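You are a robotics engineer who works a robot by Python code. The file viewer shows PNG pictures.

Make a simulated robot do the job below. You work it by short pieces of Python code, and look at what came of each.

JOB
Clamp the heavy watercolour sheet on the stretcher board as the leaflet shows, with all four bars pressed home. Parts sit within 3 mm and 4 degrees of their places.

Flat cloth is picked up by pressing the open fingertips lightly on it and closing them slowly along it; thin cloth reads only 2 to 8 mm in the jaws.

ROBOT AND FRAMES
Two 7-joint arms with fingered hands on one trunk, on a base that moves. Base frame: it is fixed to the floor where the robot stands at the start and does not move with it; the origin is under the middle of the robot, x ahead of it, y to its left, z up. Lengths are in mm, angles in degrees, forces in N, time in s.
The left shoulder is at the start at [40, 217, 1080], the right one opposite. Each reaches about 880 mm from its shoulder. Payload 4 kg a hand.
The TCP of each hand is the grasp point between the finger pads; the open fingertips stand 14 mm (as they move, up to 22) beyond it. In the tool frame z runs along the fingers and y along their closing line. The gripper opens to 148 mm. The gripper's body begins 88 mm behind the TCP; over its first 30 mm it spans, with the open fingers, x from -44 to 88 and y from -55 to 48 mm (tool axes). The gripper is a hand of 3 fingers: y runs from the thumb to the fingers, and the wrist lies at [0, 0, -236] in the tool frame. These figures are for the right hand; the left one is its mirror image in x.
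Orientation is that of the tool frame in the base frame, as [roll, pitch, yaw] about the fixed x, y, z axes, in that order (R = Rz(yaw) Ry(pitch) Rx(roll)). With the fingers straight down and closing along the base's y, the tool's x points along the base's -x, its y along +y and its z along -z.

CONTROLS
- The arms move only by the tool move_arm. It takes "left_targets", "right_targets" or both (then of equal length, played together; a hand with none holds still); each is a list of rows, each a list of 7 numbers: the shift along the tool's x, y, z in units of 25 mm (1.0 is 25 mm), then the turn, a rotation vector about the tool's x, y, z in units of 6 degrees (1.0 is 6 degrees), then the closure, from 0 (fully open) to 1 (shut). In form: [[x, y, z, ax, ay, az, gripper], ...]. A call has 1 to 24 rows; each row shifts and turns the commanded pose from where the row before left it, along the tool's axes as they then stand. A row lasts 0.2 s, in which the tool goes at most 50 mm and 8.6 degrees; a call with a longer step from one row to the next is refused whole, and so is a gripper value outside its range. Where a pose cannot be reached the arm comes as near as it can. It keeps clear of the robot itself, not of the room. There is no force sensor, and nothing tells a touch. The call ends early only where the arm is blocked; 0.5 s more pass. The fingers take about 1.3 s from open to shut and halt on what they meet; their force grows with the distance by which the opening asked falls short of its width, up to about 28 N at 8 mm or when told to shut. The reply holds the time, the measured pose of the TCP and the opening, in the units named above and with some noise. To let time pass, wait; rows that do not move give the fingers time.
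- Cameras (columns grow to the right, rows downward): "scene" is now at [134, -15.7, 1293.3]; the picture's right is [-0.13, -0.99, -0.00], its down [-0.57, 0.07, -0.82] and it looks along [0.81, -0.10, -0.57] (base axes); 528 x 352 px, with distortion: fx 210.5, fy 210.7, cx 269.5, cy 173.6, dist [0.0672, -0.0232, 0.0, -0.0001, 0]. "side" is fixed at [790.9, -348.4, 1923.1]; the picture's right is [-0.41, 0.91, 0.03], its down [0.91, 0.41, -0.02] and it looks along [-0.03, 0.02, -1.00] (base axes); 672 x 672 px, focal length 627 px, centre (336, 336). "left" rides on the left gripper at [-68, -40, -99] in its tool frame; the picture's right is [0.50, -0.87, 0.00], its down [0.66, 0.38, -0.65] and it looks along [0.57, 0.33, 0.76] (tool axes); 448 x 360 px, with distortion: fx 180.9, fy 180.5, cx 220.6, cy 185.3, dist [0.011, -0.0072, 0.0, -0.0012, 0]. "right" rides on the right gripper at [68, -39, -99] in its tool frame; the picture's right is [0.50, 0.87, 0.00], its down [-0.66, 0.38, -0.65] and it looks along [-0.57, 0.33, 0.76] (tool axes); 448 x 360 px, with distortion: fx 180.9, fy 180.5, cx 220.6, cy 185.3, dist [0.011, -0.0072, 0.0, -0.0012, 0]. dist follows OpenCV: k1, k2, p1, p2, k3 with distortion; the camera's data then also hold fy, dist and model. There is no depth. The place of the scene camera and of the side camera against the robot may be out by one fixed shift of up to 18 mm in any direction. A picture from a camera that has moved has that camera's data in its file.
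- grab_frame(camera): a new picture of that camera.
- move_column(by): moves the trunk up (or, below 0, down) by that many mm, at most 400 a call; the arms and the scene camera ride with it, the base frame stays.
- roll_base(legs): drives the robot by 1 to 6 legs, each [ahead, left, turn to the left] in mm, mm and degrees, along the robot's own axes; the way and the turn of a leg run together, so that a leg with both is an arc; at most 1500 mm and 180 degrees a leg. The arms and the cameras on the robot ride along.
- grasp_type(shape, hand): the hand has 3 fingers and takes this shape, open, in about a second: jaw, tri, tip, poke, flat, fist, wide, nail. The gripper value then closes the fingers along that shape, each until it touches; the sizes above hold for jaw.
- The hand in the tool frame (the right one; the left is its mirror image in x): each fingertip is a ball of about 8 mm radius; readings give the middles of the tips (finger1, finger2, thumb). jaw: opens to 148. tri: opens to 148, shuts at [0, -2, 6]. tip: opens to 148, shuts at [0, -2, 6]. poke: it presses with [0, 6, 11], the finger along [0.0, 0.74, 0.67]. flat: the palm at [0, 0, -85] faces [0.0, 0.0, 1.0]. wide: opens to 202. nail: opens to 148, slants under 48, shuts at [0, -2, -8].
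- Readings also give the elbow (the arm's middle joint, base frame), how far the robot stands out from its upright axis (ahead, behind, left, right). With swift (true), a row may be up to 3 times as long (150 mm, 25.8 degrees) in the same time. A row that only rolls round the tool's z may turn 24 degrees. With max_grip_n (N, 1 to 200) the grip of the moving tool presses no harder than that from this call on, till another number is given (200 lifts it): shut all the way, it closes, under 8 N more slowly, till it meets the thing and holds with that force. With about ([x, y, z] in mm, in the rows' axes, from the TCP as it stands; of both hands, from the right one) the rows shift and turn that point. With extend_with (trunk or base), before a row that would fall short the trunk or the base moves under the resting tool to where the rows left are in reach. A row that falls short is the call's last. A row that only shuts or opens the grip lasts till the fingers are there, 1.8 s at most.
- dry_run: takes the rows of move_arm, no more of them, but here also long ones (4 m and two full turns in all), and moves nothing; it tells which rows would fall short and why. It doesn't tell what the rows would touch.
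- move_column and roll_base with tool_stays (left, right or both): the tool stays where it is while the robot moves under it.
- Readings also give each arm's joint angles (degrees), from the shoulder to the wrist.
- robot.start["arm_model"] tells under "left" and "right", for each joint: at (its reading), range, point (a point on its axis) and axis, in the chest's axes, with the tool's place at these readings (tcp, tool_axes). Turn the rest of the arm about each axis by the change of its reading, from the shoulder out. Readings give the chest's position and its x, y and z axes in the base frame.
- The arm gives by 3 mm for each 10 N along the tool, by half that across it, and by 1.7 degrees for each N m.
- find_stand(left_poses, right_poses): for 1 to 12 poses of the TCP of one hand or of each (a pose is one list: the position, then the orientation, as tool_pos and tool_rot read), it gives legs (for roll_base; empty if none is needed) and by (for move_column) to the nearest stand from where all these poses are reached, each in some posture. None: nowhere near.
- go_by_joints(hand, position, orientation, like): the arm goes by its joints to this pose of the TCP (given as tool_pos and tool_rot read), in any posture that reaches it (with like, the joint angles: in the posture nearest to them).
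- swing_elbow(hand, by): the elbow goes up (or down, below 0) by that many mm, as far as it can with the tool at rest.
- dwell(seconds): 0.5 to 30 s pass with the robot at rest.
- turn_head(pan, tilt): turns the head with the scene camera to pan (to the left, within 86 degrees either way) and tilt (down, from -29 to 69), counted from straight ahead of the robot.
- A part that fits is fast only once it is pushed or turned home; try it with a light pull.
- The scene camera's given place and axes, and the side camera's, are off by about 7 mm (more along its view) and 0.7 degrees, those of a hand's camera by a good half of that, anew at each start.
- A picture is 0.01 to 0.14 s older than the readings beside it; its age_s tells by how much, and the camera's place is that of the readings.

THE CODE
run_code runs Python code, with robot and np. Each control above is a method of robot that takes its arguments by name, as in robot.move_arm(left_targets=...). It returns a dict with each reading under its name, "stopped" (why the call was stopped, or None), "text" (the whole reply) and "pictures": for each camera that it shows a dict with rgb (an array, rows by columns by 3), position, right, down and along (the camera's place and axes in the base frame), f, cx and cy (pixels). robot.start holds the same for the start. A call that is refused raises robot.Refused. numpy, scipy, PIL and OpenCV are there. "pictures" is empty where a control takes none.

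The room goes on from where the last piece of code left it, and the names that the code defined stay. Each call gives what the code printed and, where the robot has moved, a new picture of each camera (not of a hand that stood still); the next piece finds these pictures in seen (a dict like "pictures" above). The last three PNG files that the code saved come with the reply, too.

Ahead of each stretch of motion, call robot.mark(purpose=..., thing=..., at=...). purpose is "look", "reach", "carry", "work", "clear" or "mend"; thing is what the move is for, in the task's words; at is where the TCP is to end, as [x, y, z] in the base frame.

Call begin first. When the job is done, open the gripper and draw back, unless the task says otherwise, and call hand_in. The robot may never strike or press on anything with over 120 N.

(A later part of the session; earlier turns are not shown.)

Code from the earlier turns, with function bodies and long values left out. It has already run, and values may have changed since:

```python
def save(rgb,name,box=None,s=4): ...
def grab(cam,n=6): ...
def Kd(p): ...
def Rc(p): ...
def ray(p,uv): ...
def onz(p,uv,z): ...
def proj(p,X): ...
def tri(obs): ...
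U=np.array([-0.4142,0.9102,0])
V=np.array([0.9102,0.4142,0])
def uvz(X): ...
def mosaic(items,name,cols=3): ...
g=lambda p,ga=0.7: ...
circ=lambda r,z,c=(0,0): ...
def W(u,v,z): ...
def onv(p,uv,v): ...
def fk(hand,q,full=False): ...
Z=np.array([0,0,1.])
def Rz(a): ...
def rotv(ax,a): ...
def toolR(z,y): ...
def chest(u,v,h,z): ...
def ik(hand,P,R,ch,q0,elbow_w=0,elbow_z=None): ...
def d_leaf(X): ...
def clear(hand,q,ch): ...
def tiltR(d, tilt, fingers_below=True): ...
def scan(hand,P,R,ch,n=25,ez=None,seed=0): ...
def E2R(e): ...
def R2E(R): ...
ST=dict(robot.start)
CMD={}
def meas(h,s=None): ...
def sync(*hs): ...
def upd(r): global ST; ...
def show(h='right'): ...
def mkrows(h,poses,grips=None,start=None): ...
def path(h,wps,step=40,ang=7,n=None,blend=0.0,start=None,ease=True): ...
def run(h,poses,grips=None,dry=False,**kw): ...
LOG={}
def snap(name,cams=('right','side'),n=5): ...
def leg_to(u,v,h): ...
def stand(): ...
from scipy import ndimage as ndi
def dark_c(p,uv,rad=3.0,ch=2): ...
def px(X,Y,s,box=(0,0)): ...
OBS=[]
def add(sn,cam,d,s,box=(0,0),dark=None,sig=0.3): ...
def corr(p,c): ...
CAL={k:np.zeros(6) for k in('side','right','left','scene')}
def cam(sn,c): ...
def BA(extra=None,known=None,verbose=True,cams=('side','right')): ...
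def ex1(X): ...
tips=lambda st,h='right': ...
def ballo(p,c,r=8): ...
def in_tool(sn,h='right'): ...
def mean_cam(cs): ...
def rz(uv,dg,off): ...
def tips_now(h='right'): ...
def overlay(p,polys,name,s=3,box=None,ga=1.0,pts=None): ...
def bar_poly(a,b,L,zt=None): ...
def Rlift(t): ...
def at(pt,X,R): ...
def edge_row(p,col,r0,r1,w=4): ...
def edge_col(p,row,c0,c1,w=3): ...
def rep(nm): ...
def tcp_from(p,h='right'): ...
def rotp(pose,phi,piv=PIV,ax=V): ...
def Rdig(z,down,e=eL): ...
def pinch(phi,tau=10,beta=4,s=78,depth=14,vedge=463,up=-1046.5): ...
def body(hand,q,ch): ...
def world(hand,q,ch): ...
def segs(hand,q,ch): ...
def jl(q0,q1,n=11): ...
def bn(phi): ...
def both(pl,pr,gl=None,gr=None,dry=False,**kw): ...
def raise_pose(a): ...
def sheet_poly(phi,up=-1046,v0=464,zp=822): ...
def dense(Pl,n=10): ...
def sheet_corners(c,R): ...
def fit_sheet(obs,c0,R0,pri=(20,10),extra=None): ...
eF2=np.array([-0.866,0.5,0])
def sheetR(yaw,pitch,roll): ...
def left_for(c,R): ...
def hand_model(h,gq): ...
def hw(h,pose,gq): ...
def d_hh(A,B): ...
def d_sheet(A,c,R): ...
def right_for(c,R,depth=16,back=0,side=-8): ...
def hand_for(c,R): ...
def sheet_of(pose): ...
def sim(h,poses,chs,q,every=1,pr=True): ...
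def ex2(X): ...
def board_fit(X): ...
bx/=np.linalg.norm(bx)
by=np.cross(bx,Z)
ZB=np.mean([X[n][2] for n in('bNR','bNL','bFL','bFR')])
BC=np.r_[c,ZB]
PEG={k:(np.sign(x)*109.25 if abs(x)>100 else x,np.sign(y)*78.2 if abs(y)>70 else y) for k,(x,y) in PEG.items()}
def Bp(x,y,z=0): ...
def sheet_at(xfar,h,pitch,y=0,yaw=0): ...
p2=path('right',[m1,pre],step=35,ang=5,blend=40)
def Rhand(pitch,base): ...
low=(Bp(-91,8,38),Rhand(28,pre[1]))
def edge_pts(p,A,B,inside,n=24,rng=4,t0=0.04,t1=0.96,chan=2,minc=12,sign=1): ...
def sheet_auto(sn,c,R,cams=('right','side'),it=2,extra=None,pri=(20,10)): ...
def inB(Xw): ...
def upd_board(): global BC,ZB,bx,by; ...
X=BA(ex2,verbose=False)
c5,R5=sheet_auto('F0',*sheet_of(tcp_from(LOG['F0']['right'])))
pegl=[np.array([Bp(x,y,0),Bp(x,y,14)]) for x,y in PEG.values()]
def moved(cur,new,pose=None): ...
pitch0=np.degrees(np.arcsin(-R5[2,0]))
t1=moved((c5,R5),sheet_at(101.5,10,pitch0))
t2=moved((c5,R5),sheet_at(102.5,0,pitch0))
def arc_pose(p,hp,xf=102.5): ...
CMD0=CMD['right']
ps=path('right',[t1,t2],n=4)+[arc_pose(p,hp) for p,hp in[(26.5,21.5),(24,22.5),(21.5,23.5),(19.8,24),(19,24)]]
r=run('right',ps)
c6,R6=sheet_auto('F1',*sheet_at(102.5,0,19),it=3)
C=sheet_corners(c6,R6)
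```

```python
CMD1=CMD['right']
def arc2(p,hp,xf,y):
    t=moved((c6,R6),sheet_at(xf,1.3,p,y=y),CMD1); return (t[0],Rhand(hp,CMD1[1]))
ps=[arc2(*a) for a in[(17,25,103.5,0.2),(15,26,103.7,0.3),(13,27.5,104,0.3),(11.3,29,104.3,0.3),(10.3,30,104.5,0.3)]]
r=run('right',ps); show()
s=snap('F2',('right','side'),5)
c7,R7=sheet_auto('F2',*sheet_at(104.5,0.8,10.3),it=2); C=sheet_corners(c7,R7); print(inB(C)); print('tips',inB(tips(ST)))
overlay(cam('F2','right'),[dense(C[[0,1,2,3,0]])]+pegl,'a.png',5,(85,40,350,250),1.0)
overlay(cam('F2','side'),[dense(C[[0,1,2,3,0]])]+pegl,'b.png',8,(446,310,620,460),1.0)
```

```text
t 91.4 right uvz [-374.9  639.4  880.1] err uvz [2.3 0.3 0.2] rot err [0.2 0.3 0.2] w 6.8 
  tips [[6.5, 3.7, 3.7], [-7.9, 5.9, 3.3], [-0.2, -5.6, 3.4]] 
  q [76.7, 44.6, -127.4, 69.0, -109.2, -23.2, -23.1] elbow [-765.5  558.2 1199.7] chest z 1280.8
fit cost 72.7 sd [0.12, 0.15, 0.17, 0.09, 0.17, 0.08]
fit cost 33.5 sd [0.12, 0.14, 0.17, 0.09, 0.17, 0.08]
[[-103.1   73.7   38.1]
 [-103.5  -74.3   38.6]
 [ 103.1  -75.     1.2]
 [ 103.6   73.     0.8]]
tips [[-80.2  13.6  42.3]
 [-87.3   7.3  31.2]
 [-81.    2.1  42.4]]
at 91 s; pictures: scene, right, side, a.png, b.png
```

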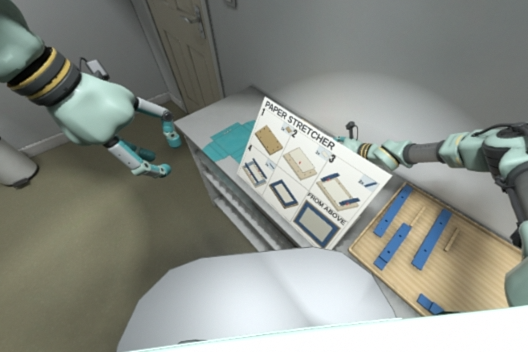

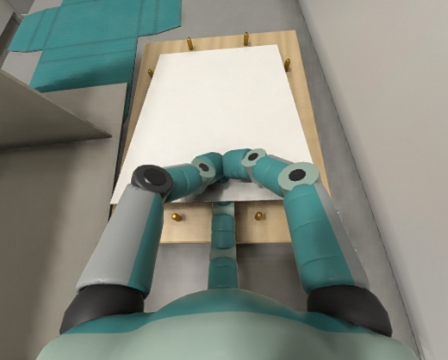

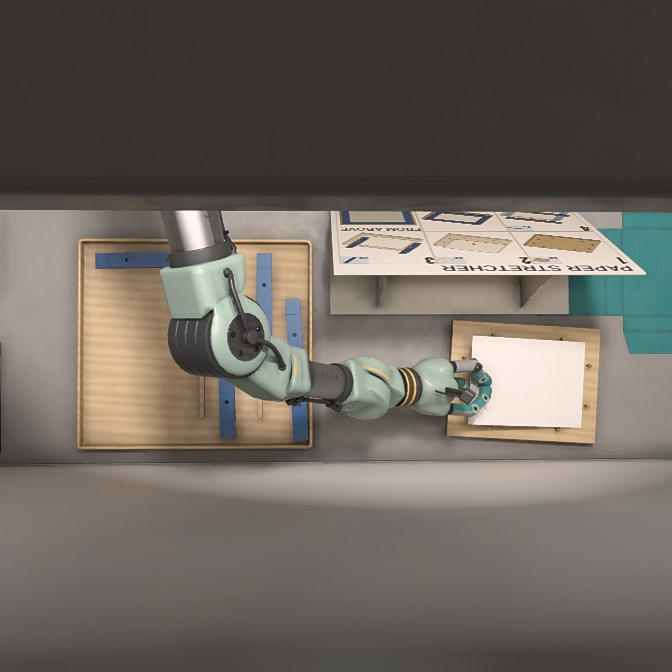

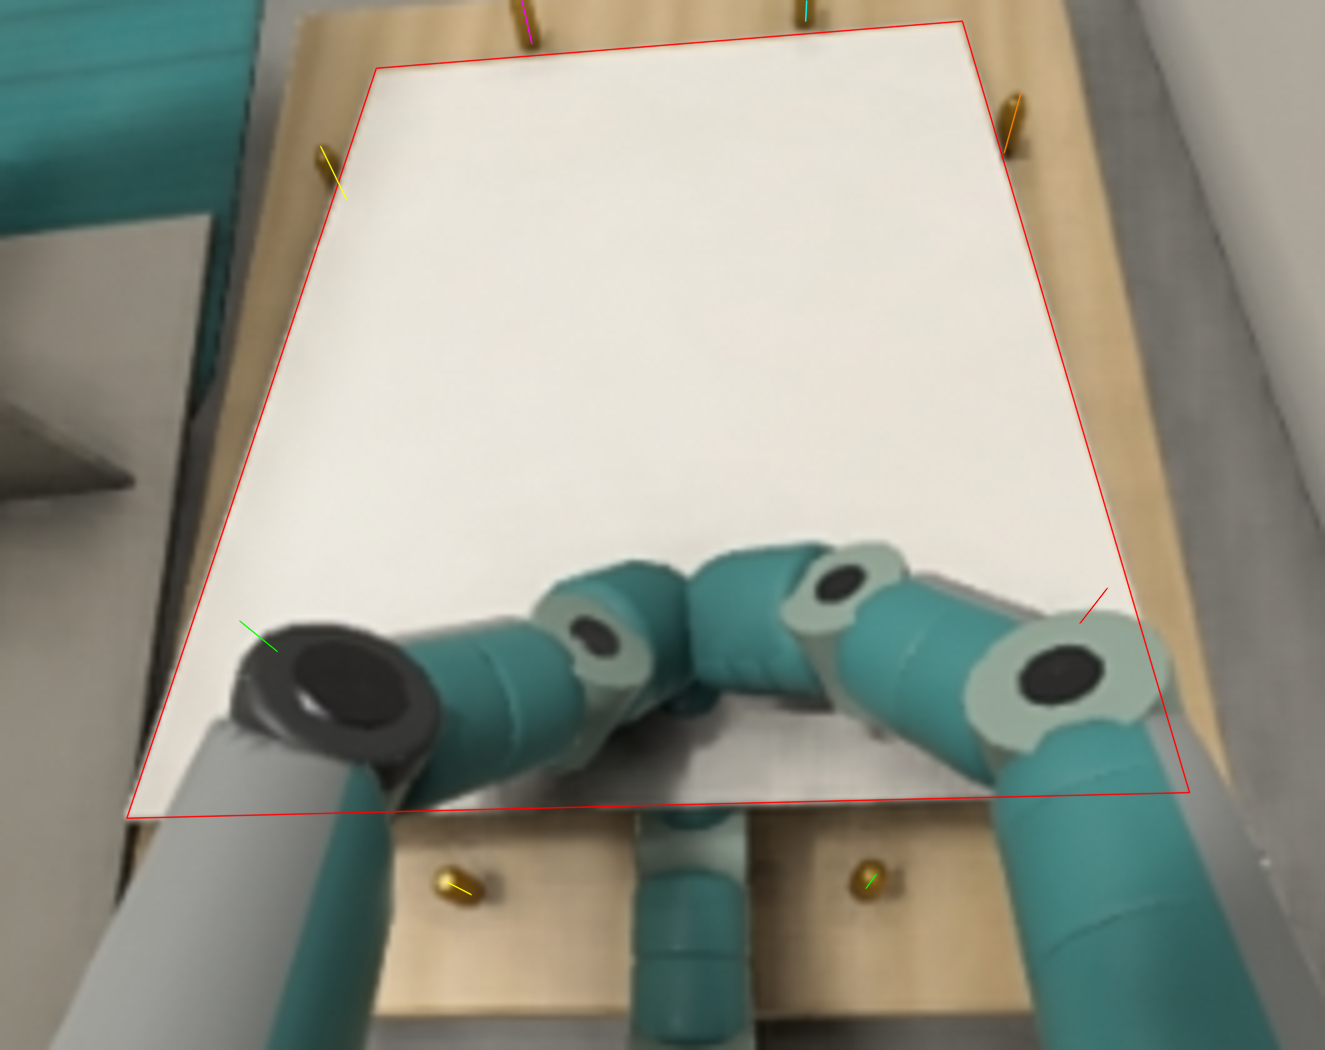

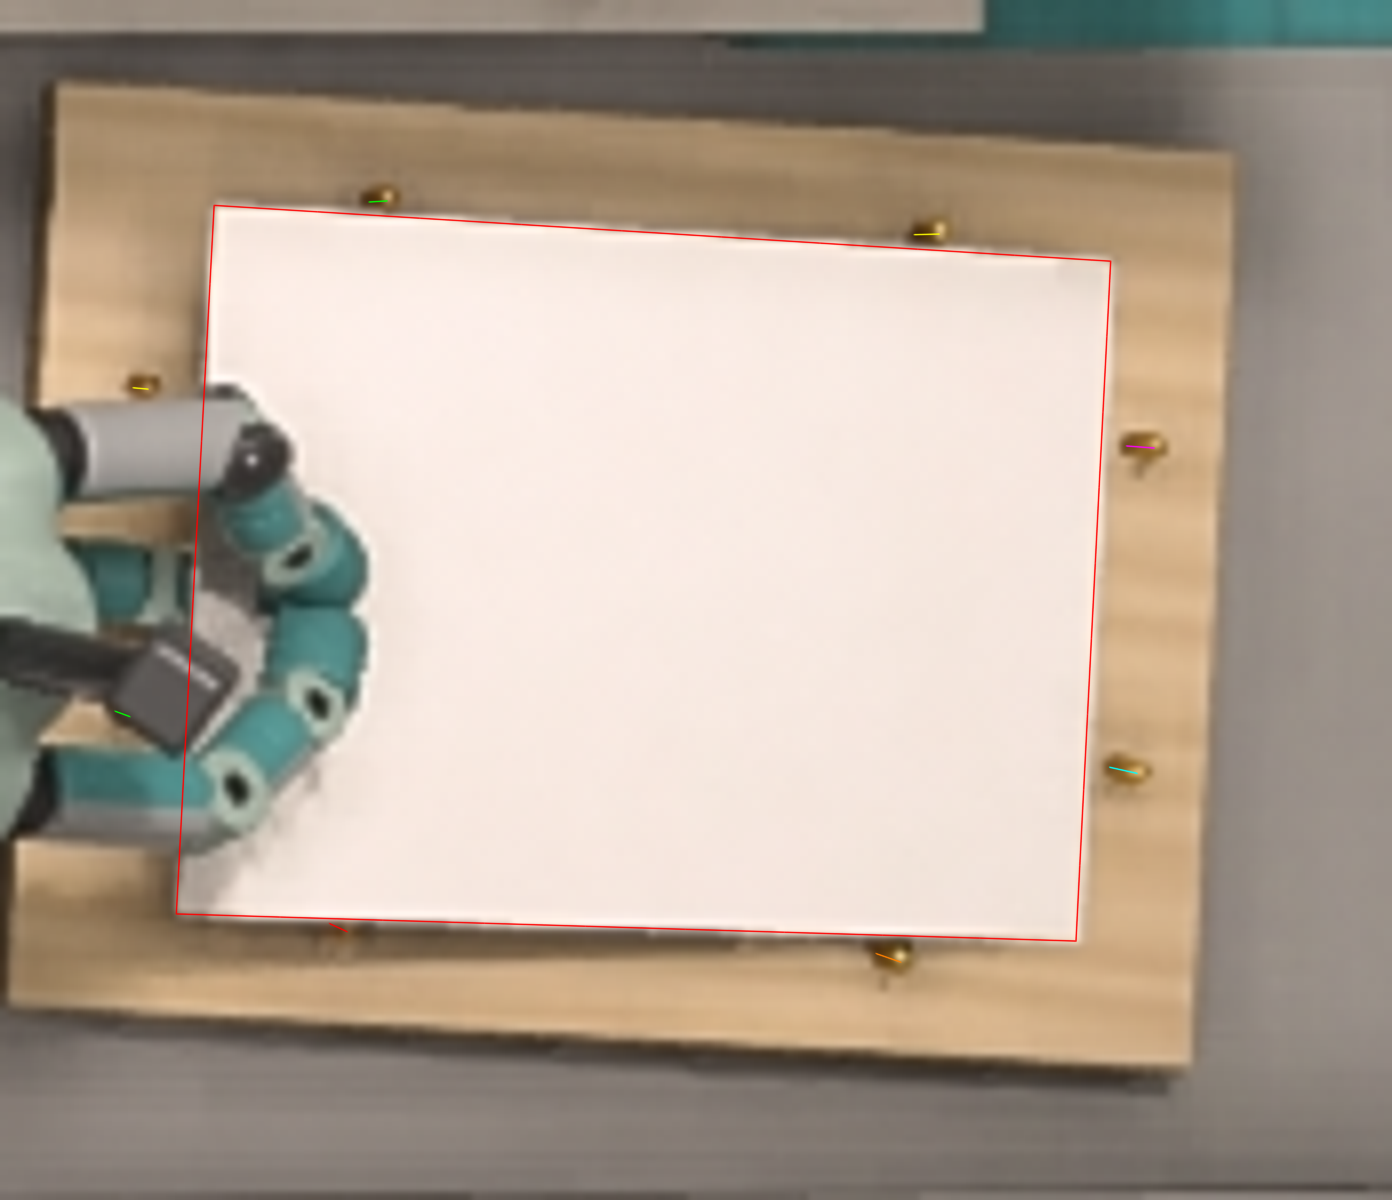

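```python
Rrel=CMD['right'][1]; offR=meas('right')[0]-CMD['right'][0]
def tipL(gq): return eF2*(8+74*(1-gq)+ (1.8 if gq>0.9 else 0))+[0,0,3.3 if gq>0.9 else 5.5]
def tip_pose(gq,x,y,z,R=None): R=Rrel if R is None else R; return (Bp(x,y,z)-R@tipL(gq)-offR,R)
gs=[0.94,0.88,0.82,0.76,0.70,0.64,0.6,0.6,0.6]; gl=[1,0.97,0.91,0.85,0.79,0.73,0.67,0.62,0.6]; zs=np.linspace(30.5,22,9)
ps=[tip_pose(a,-87.3,7.6,z) for a,z in zip(gl,zs)]; print(uvz(ps[0][0]-CMD['right'][0]))
robot.mark(purpose='carry',thing='watercolour sheet, let down between the pegs',at=tip_pose(0.05,-115,7.6,13)[0].tolist())
r=run('right',ps,grips=gs); show()
s=snap('F3',('right','side'),5)
c7,R7=sheet_auto('F3',*sheet_at(104.5,0.8,9.3),it=3); C=sheet_corners(c7,R7); print(inB(C)); print('tips',inB(tips(ST)),inB(tips_now()))
overlay(cam('F3','right'),[dense(C[[0,1,2,3,0]])]+pegl,'a.png',5,(85,40,350,270),1.0)
overlay(cam('F3','side'),[dense(C[[0,1,2,3,0]])]+pegl,'b.png',8,(446,310,620,460),1.0)
```

```text
[-0.   1.4 -0.8]
t 93.6 right uvz [-363.1  642.1  895.9] err uvz [ 2.3 -1.2  0.3] rot err [0.2 0.1 0.2] w 59.8 
  tips [[33.3, 18.8, 5.5], [-33.1, 20.6, 5.9], [-0.6, -37.9, 6.0]] 
  q [79.5, 43.5, -129.3, 68.8, -110.4, -22.4, -20.0] elbow [-754.3  560.  1213.5] chest z 1280.8
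fit cost 41.6 sd [0.12, 0.12, 0.25, 0.11, 0.2, 0.07]
fit cost 21.5 sd [0.12, 0.12, 0.24, 0.11, 0.2, 0.07]
fit cost 21.8 sd [0.12, 0.12, 0.24, 0.11, 0.2, 0.07]
[[-101.4   74.2   28.5]
 [-102.1  -73.8   27.9]
 [ 106.3  -74.7    1.5]
 [ 106.9   73.3    2.1]]
tips [[-58.9  42.9  68.6]
 [-87.6   7.2  20.5]
 [-58.9 -23.   72.8]] [[-58.3  43.8  67.3]
 [-88.    6.7  19.3]
 [-58.9 -21.7  72.3]]
at 94 s; pictures: scene, right, side, a.png, b.png
```

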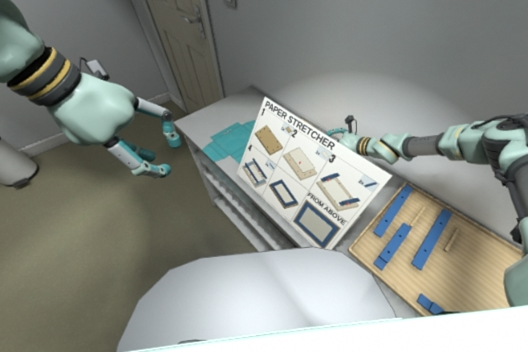

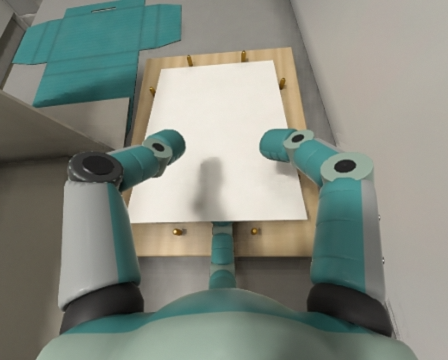

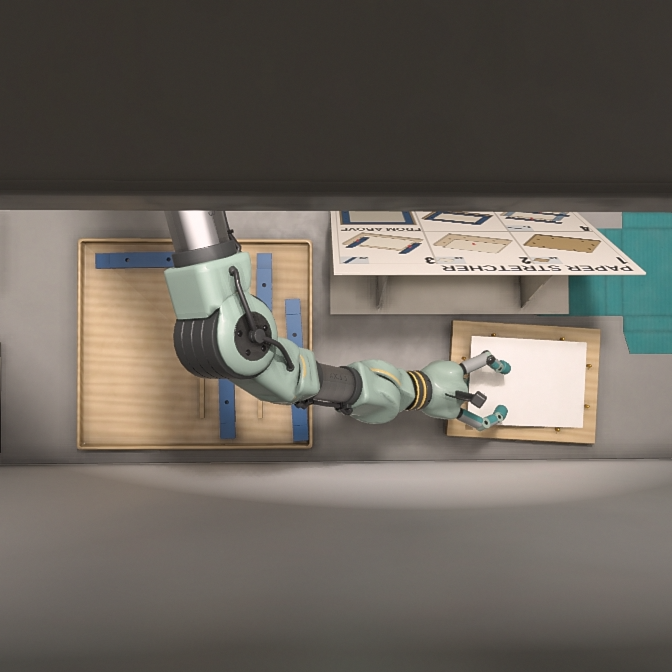

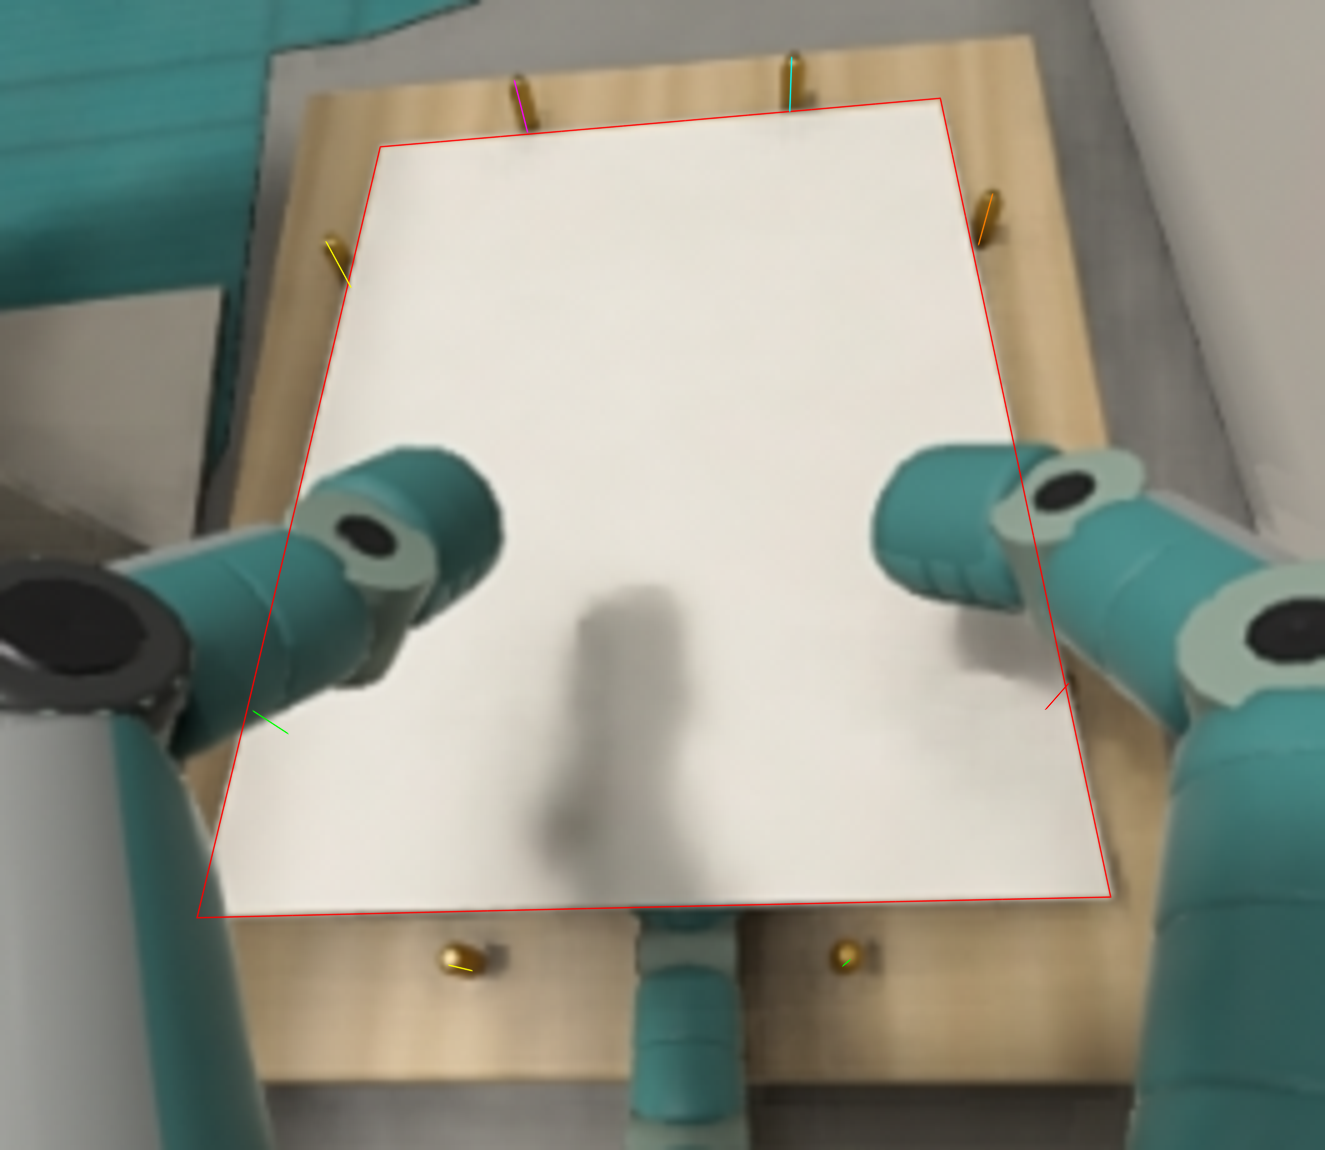

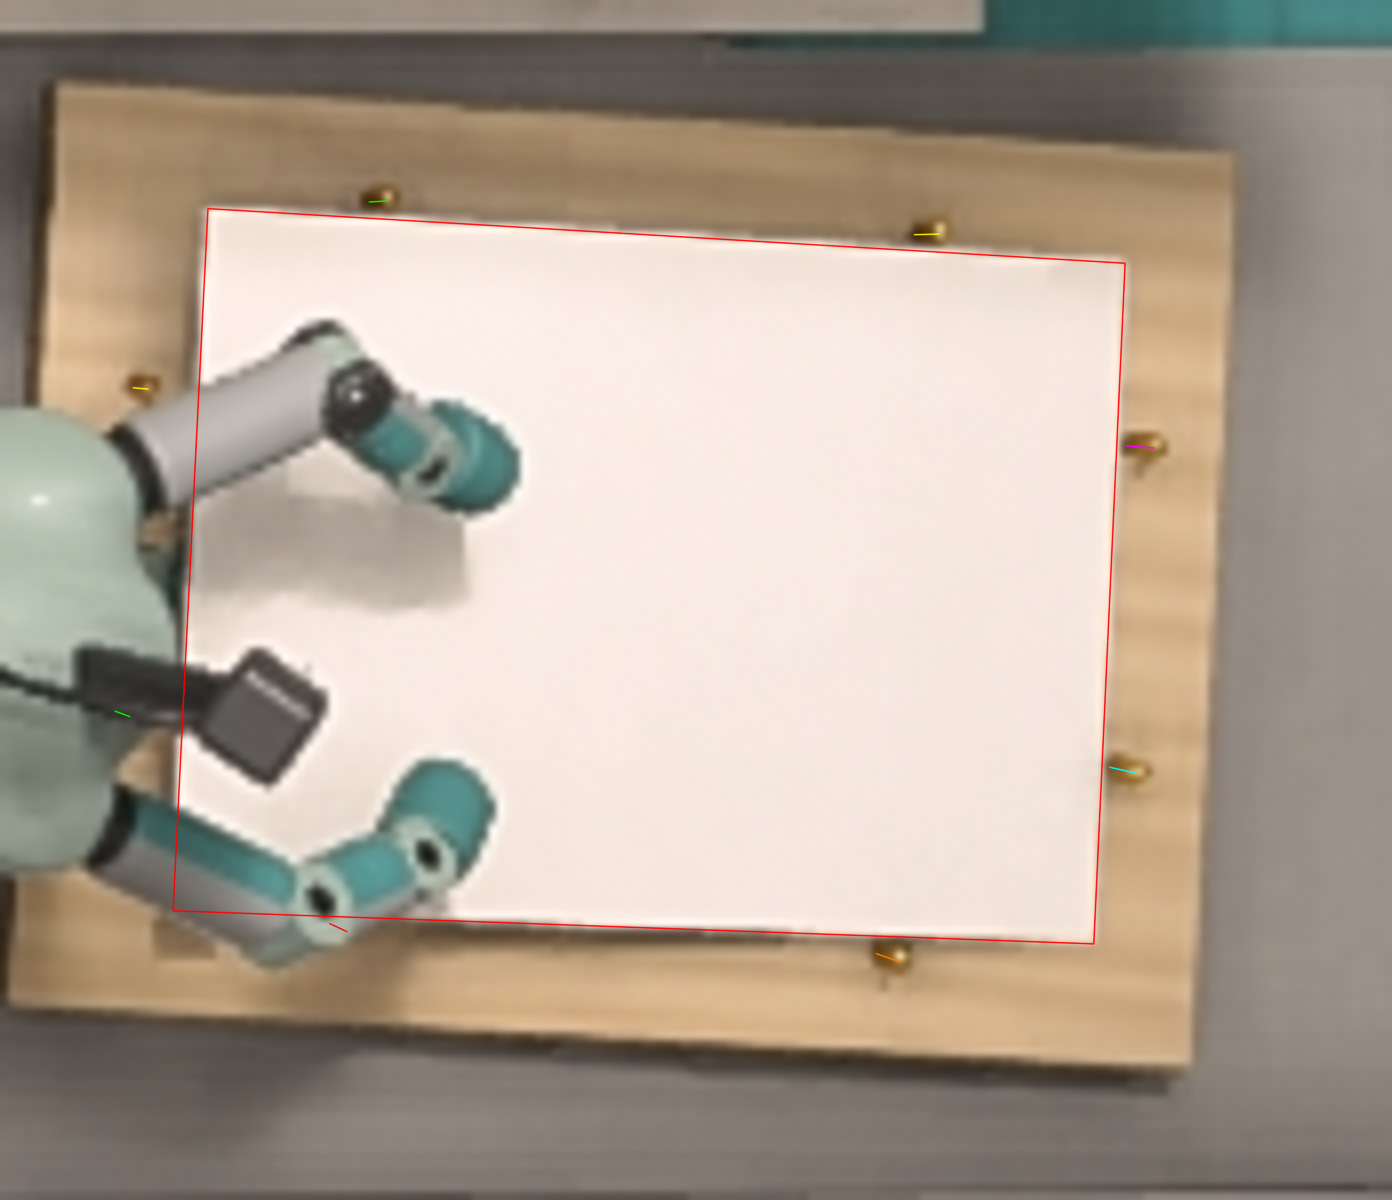

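```python
offR=meas('right')[0]-CMD['right'][0]
gs=[0.53,0.45,0.37,0.29,0.21,0.13,0.06,0.0,0.0,0.0]; gl=[0.59,0.54,0.47,0.39,0.31,0.23,0.15,0.08,0.02,0.0]
ps=[tip_pose(a,x,7.4,z,Rhand(hp,Rrel)) for a,x,z,hp in zip(gl,np.linspace(-88,-94.5,10),np.linspace(20,14.5,10),np.linspace(30,35,10))]
r=run('right',ps,grips=gs); show()
s=snap('F4',('right','side'),5)
c7,R7=sheet_auto('F4',*sheet_at(105.5,0.8,7.5),it=3); C=sheet_corners(c7,R7); print(inB(C)); print('tips',inB(tips(ST)),inB(tips_now()))
overlay(cam('F4','right'),[dense(C[[0,1,2,3,0]])]+pegl,'a.png',5,(85,60,350,290),1.0)
overlay(cam('F4','side'),[dense(C[[0,1,2,3,0]])]+pegl,'b.png',8,(446,310,620,460),1.0)
```

```text
t 96.1 right uvz [-341.3  648.7  920.8] err uvz [ 2.9 -0.1 -2.2] rot err [-0.2 -0.1 -0.1] w 146.9 
  tips [[70.8, 40.7, 6.1], [-71.4, 40.0, 6.0], [0.3, -81.9, 5.6]] 
  q [88.3, 39.6, -137.2, 68.8, -120.5, -17.7, -5.0] elbow [-729.3  559.1 1248.7] chest z 1279.0
fit cost 65.8 sd [0.12, 0.1, 0.22, 0.13, 0.25, 0.07]
fit cost 52.1 sd [0.12, 0.1, 0.22, 0.13, 0.25, 0.07]
fit cost 52.0 sd [0.12, 0.1, 0.22, 0.13, 0.25, 0.07]
[[-101.7   75.3   31.9]
 [-103.4  -72.7   30.9]
 [ 104.5  -74.8    0.9]
 [ 106.1   73.2    1.8]]
tips [[-23.2  87.1 106.7]
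 [-93.5   7.5  12.1]
 [-22.2 -53.9 117.7]] [[-24.5  86.8 108.3]
 [-94.7   7.4  12.3]
 [-22.9 -54.  119.3]]
at 96 s; pictures: scene, right, side, a.png, b.png
```

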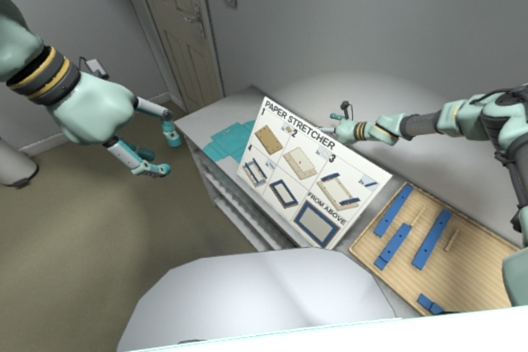

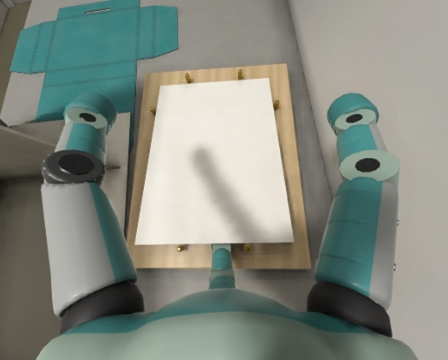

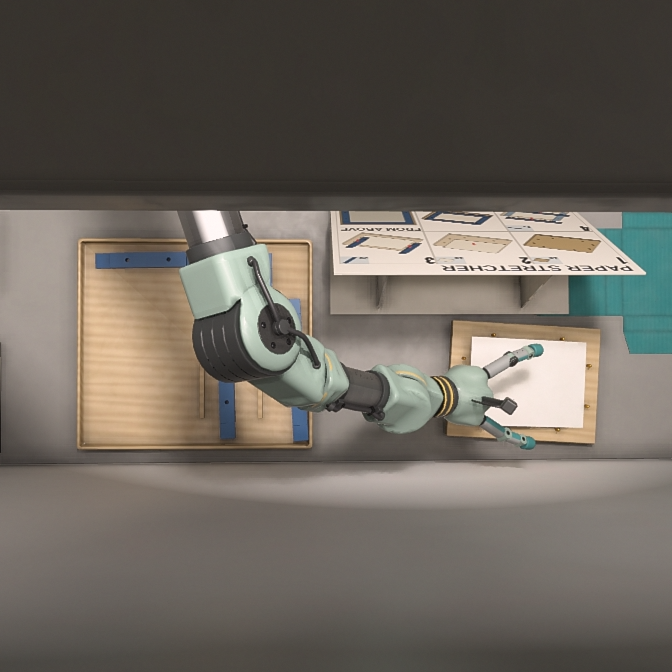

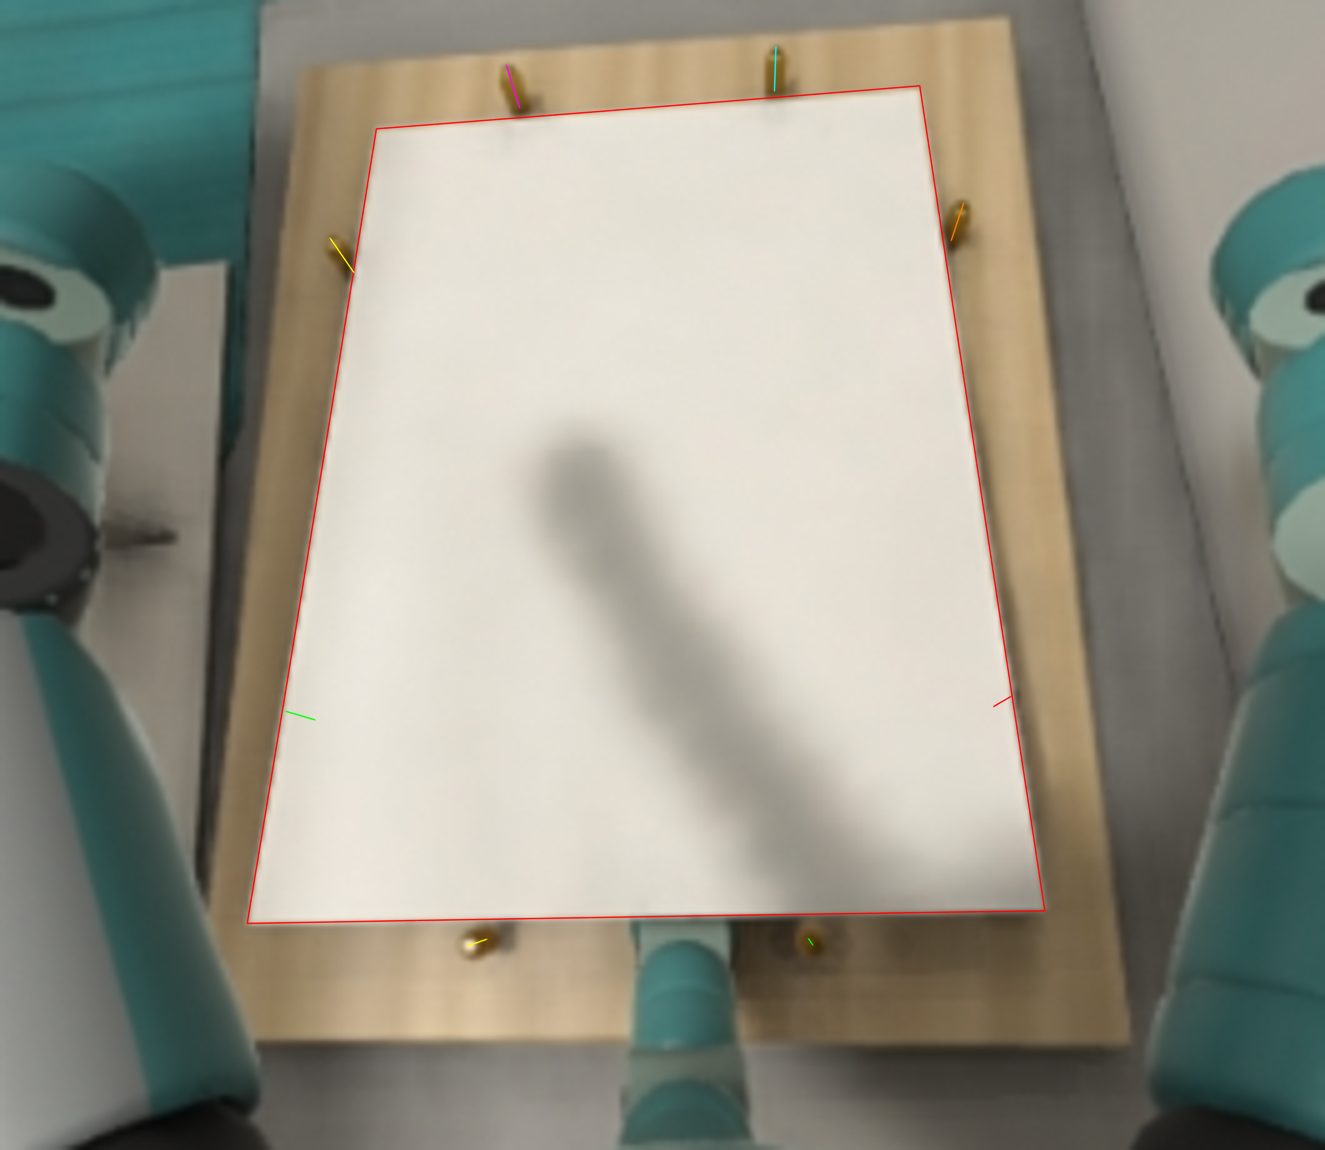

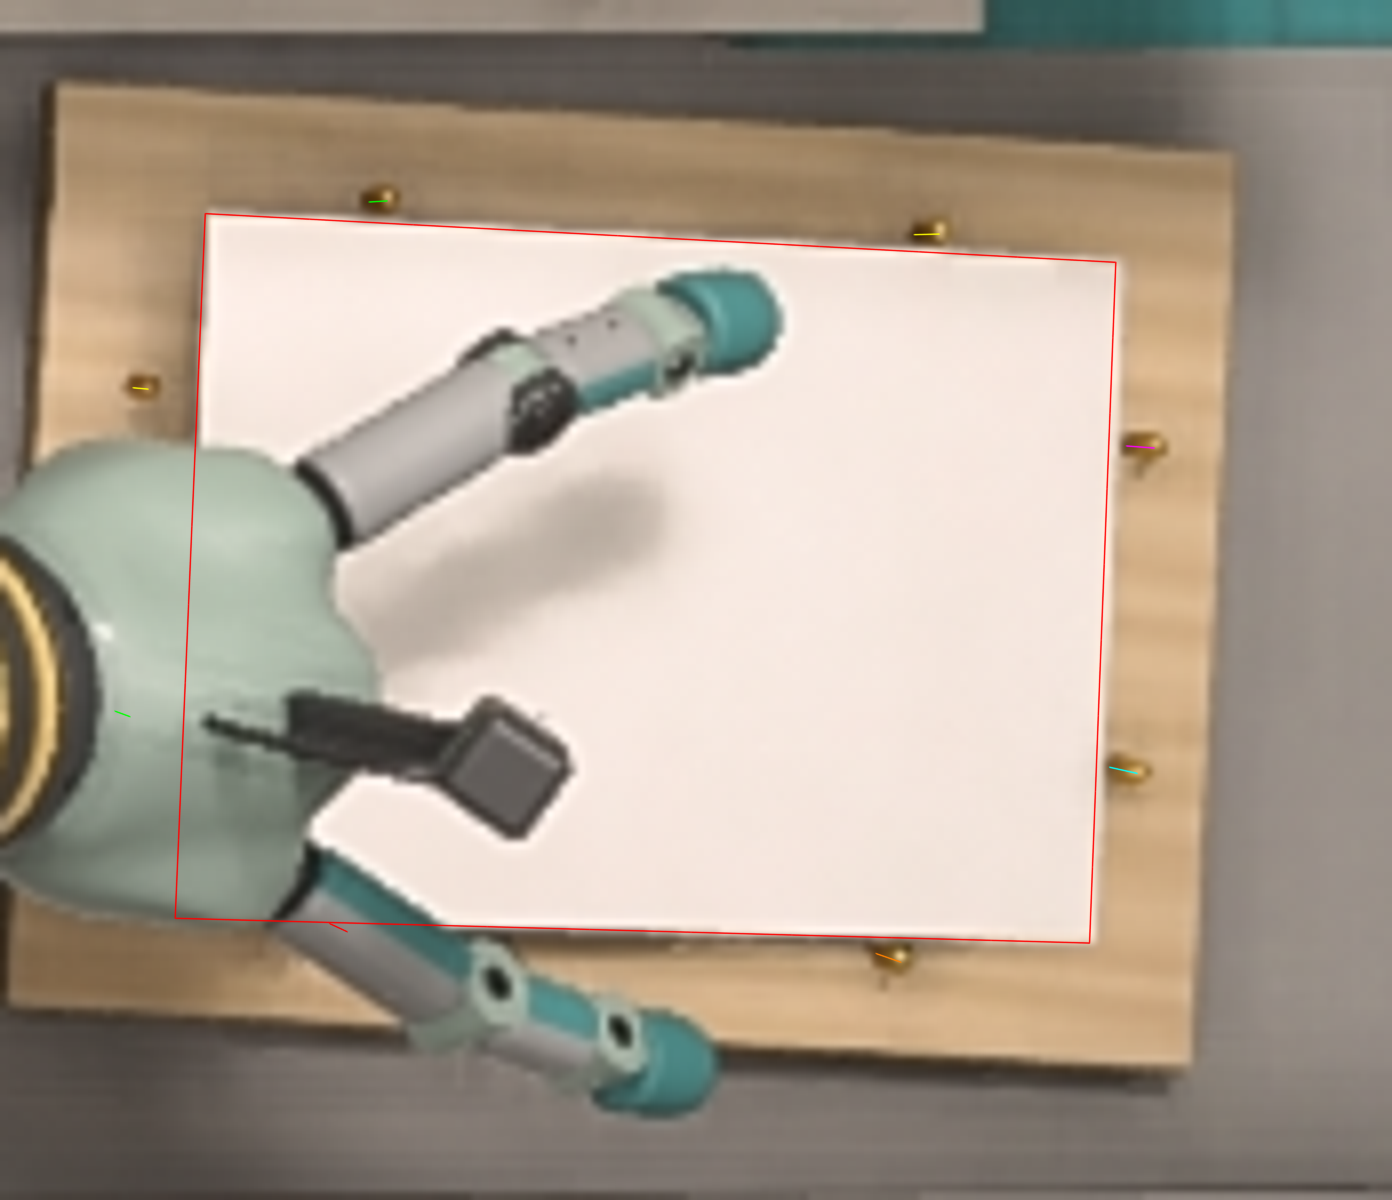

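```python
c=CMD['right']
r=run('right',[(c[0]-bx*d-by*min(d*0.4,1.2)+Z*0.3,c[1]) for d in(2,5,7.5,9)]); show()
s=snap('F5',('right','side'),5)
c7,R7=sheet_auto('F5',*sheet_at(105.5,0.8,6.2),it=3); C=sheet_corners(c7,R7); print(inB(C)); print('tips',inB(tips(ST))[1])
overlay(cam('F5','right'),[dense(C[[0,1,2,3,0]])]+pegl,'a.png',5,(85,60,350,290),1.0)
```

```text
t 97.3 right uvz [-350.9  646.4  921.5] err uvz [ 2.3 -0.6 -1.8] rot err [-0.2 -0.  -0. ] w 146.9 
  tips [[70.8, 40.7, 6.1], [-71.3, 41.0, 6.3], [0.3, -81.9, 5.6]] 
  q [88.1, 41.4, -136.1, 70.9, -120.5, -16.6, -7.3] elbow [-739.4  559.9 1249. ] chest z 1279.0
fit cost 65.1 sd [0.12, 0.1, 0.23, 0.13, 0.25, 0.07]
fit cost 49.0 sd [0.12, 0.1, 0.23, 0.13, 0.25, 0.07]
fit cost 48.7 sd [0.12, 0.1, 0.23, 0.13, 0.26, 0.07]
[[-102.5   74.8   25. ]
 [-103.7  -73.2   23.9]
 [ 105.   -74.7    0.4]
 [ 106.2   73.3    1.5]]
tips [-103.1    6.7   12.2]
at 97 s; pictures: scene, right, side, a.png
```

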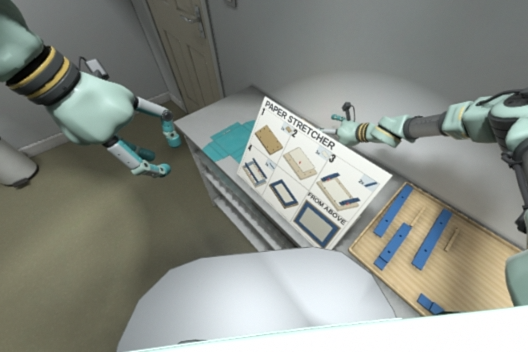

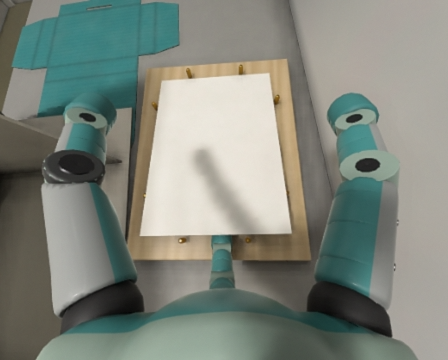

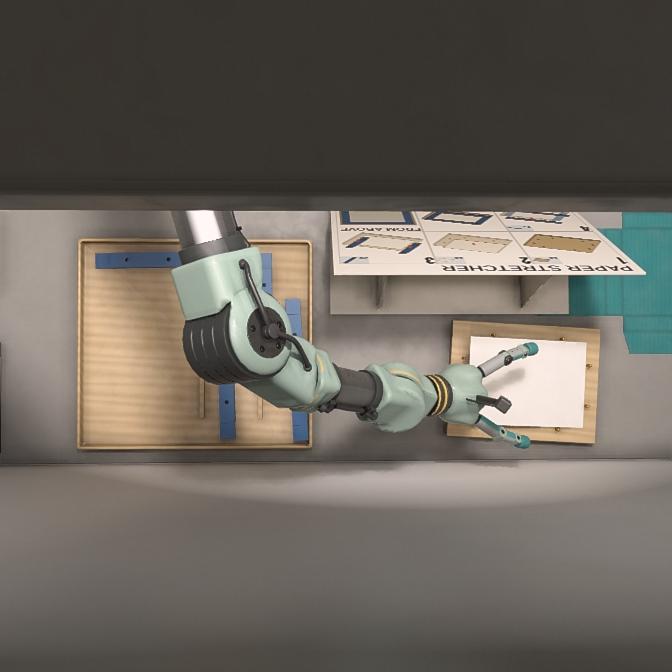

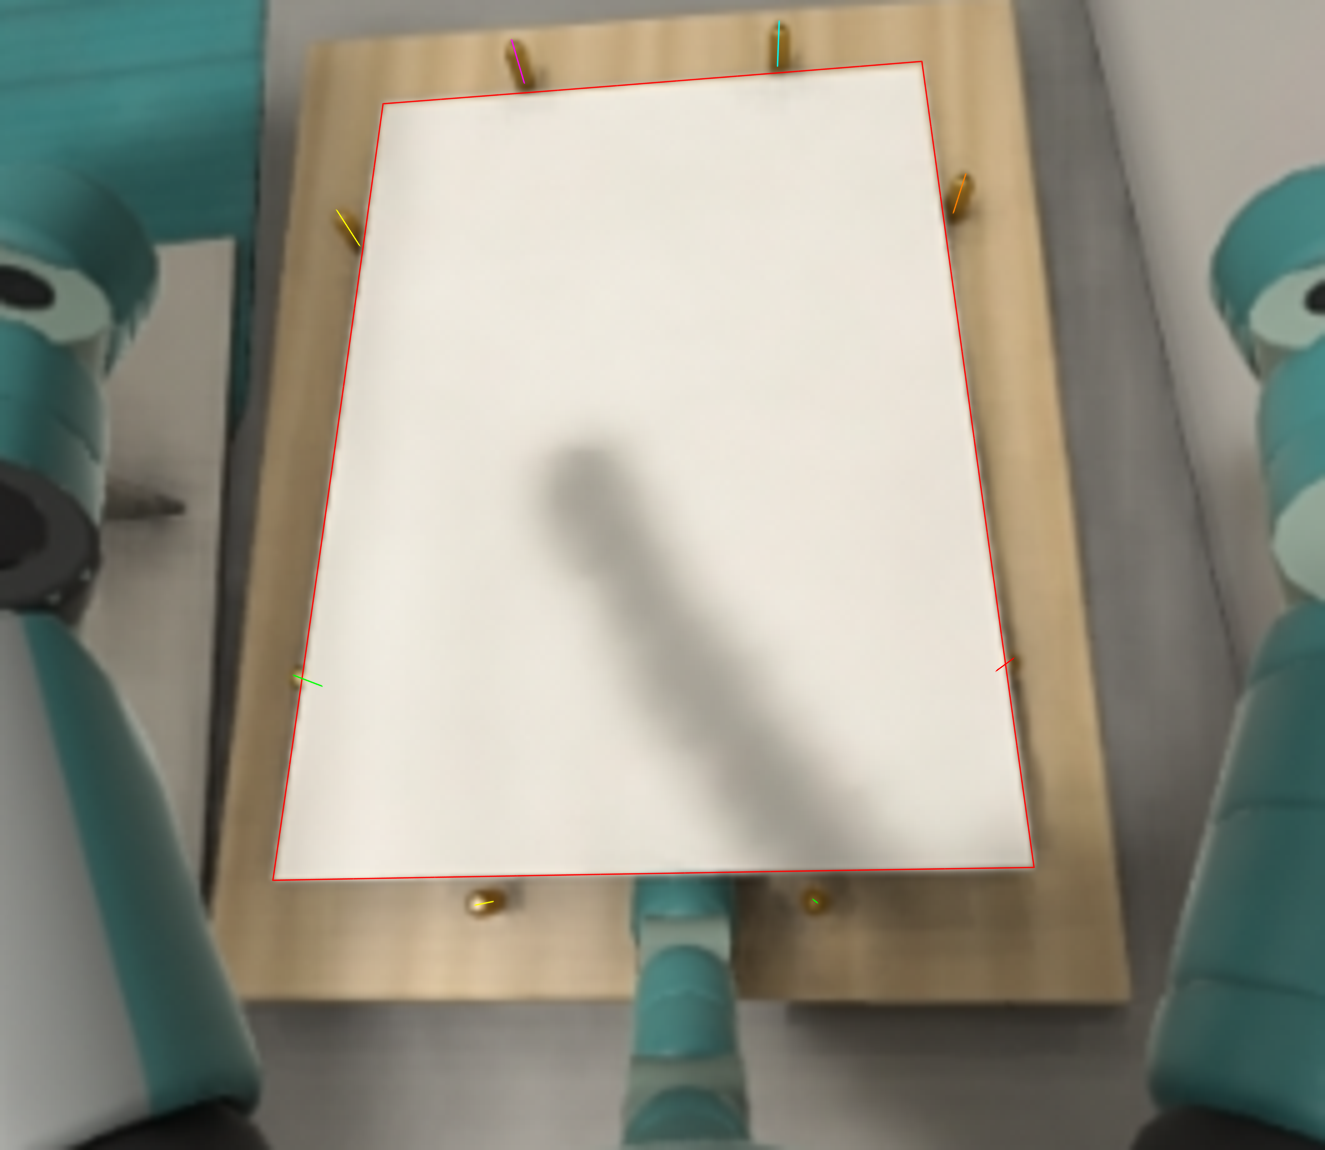

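```python
c=CMD['right']
r=run('right',[(c[0]-bx*d-by*min(d*0.3,0.6),c[1]) for d in(2,4.5,7,9.5,12,15,18)]); show()
s=snap('F6',('right','side'),6)
c7,R7=sheet_auto('F6',*sheet_at(105.3,0.8,0.5),it=3); C=sheet_corners(c7,R7); print(inB(C)); print('tips',inB(tips(ST))[1])
save(s['right']['rgb'],'a.png',(105,45,335,275),5.5)
save(s['side']['rgb'],'b.png',(436,310,610,454),8)
```

```text
t 99.2 right uvz [-368.8  644.2  920.7] err uvz [ 2.2 -1.2 -2.6] rot err [-0.2 -0.  -0. ] w 146.8 
  tips [[70.8, 40.7, 6.1], [-71.3, 41.0, 6.3], [0.3, -81.9, 5.6]] 
  q [88.1, 44.6, -134.6, 74.4, -120.7, -15.1, -10.6] elbow [-756.8  567.9 1246.8] chest z 1279.0
fit cost 89.0 sd [0.12, 0.12, 0.26, 0.15, 0.28, 0.08]
fit cost 48.9 sd [0.12, 0.12, 0.26, 0.15, 0.28, 0.08]
fit cost 49.1 sd [0.12, 0.12, 0.26, 0.15, 0.28, 0.08]
[[-104.    73.8   -0.1]
 [-104.7  -74.2    1.5]
 [ 105.3  -75.2    2.2]
 [ 106.    72.8    0.6]]
tips [-121.2    5.5   11.4]
at 99 s; pictures: scene, right, side, a.png, b.png
```

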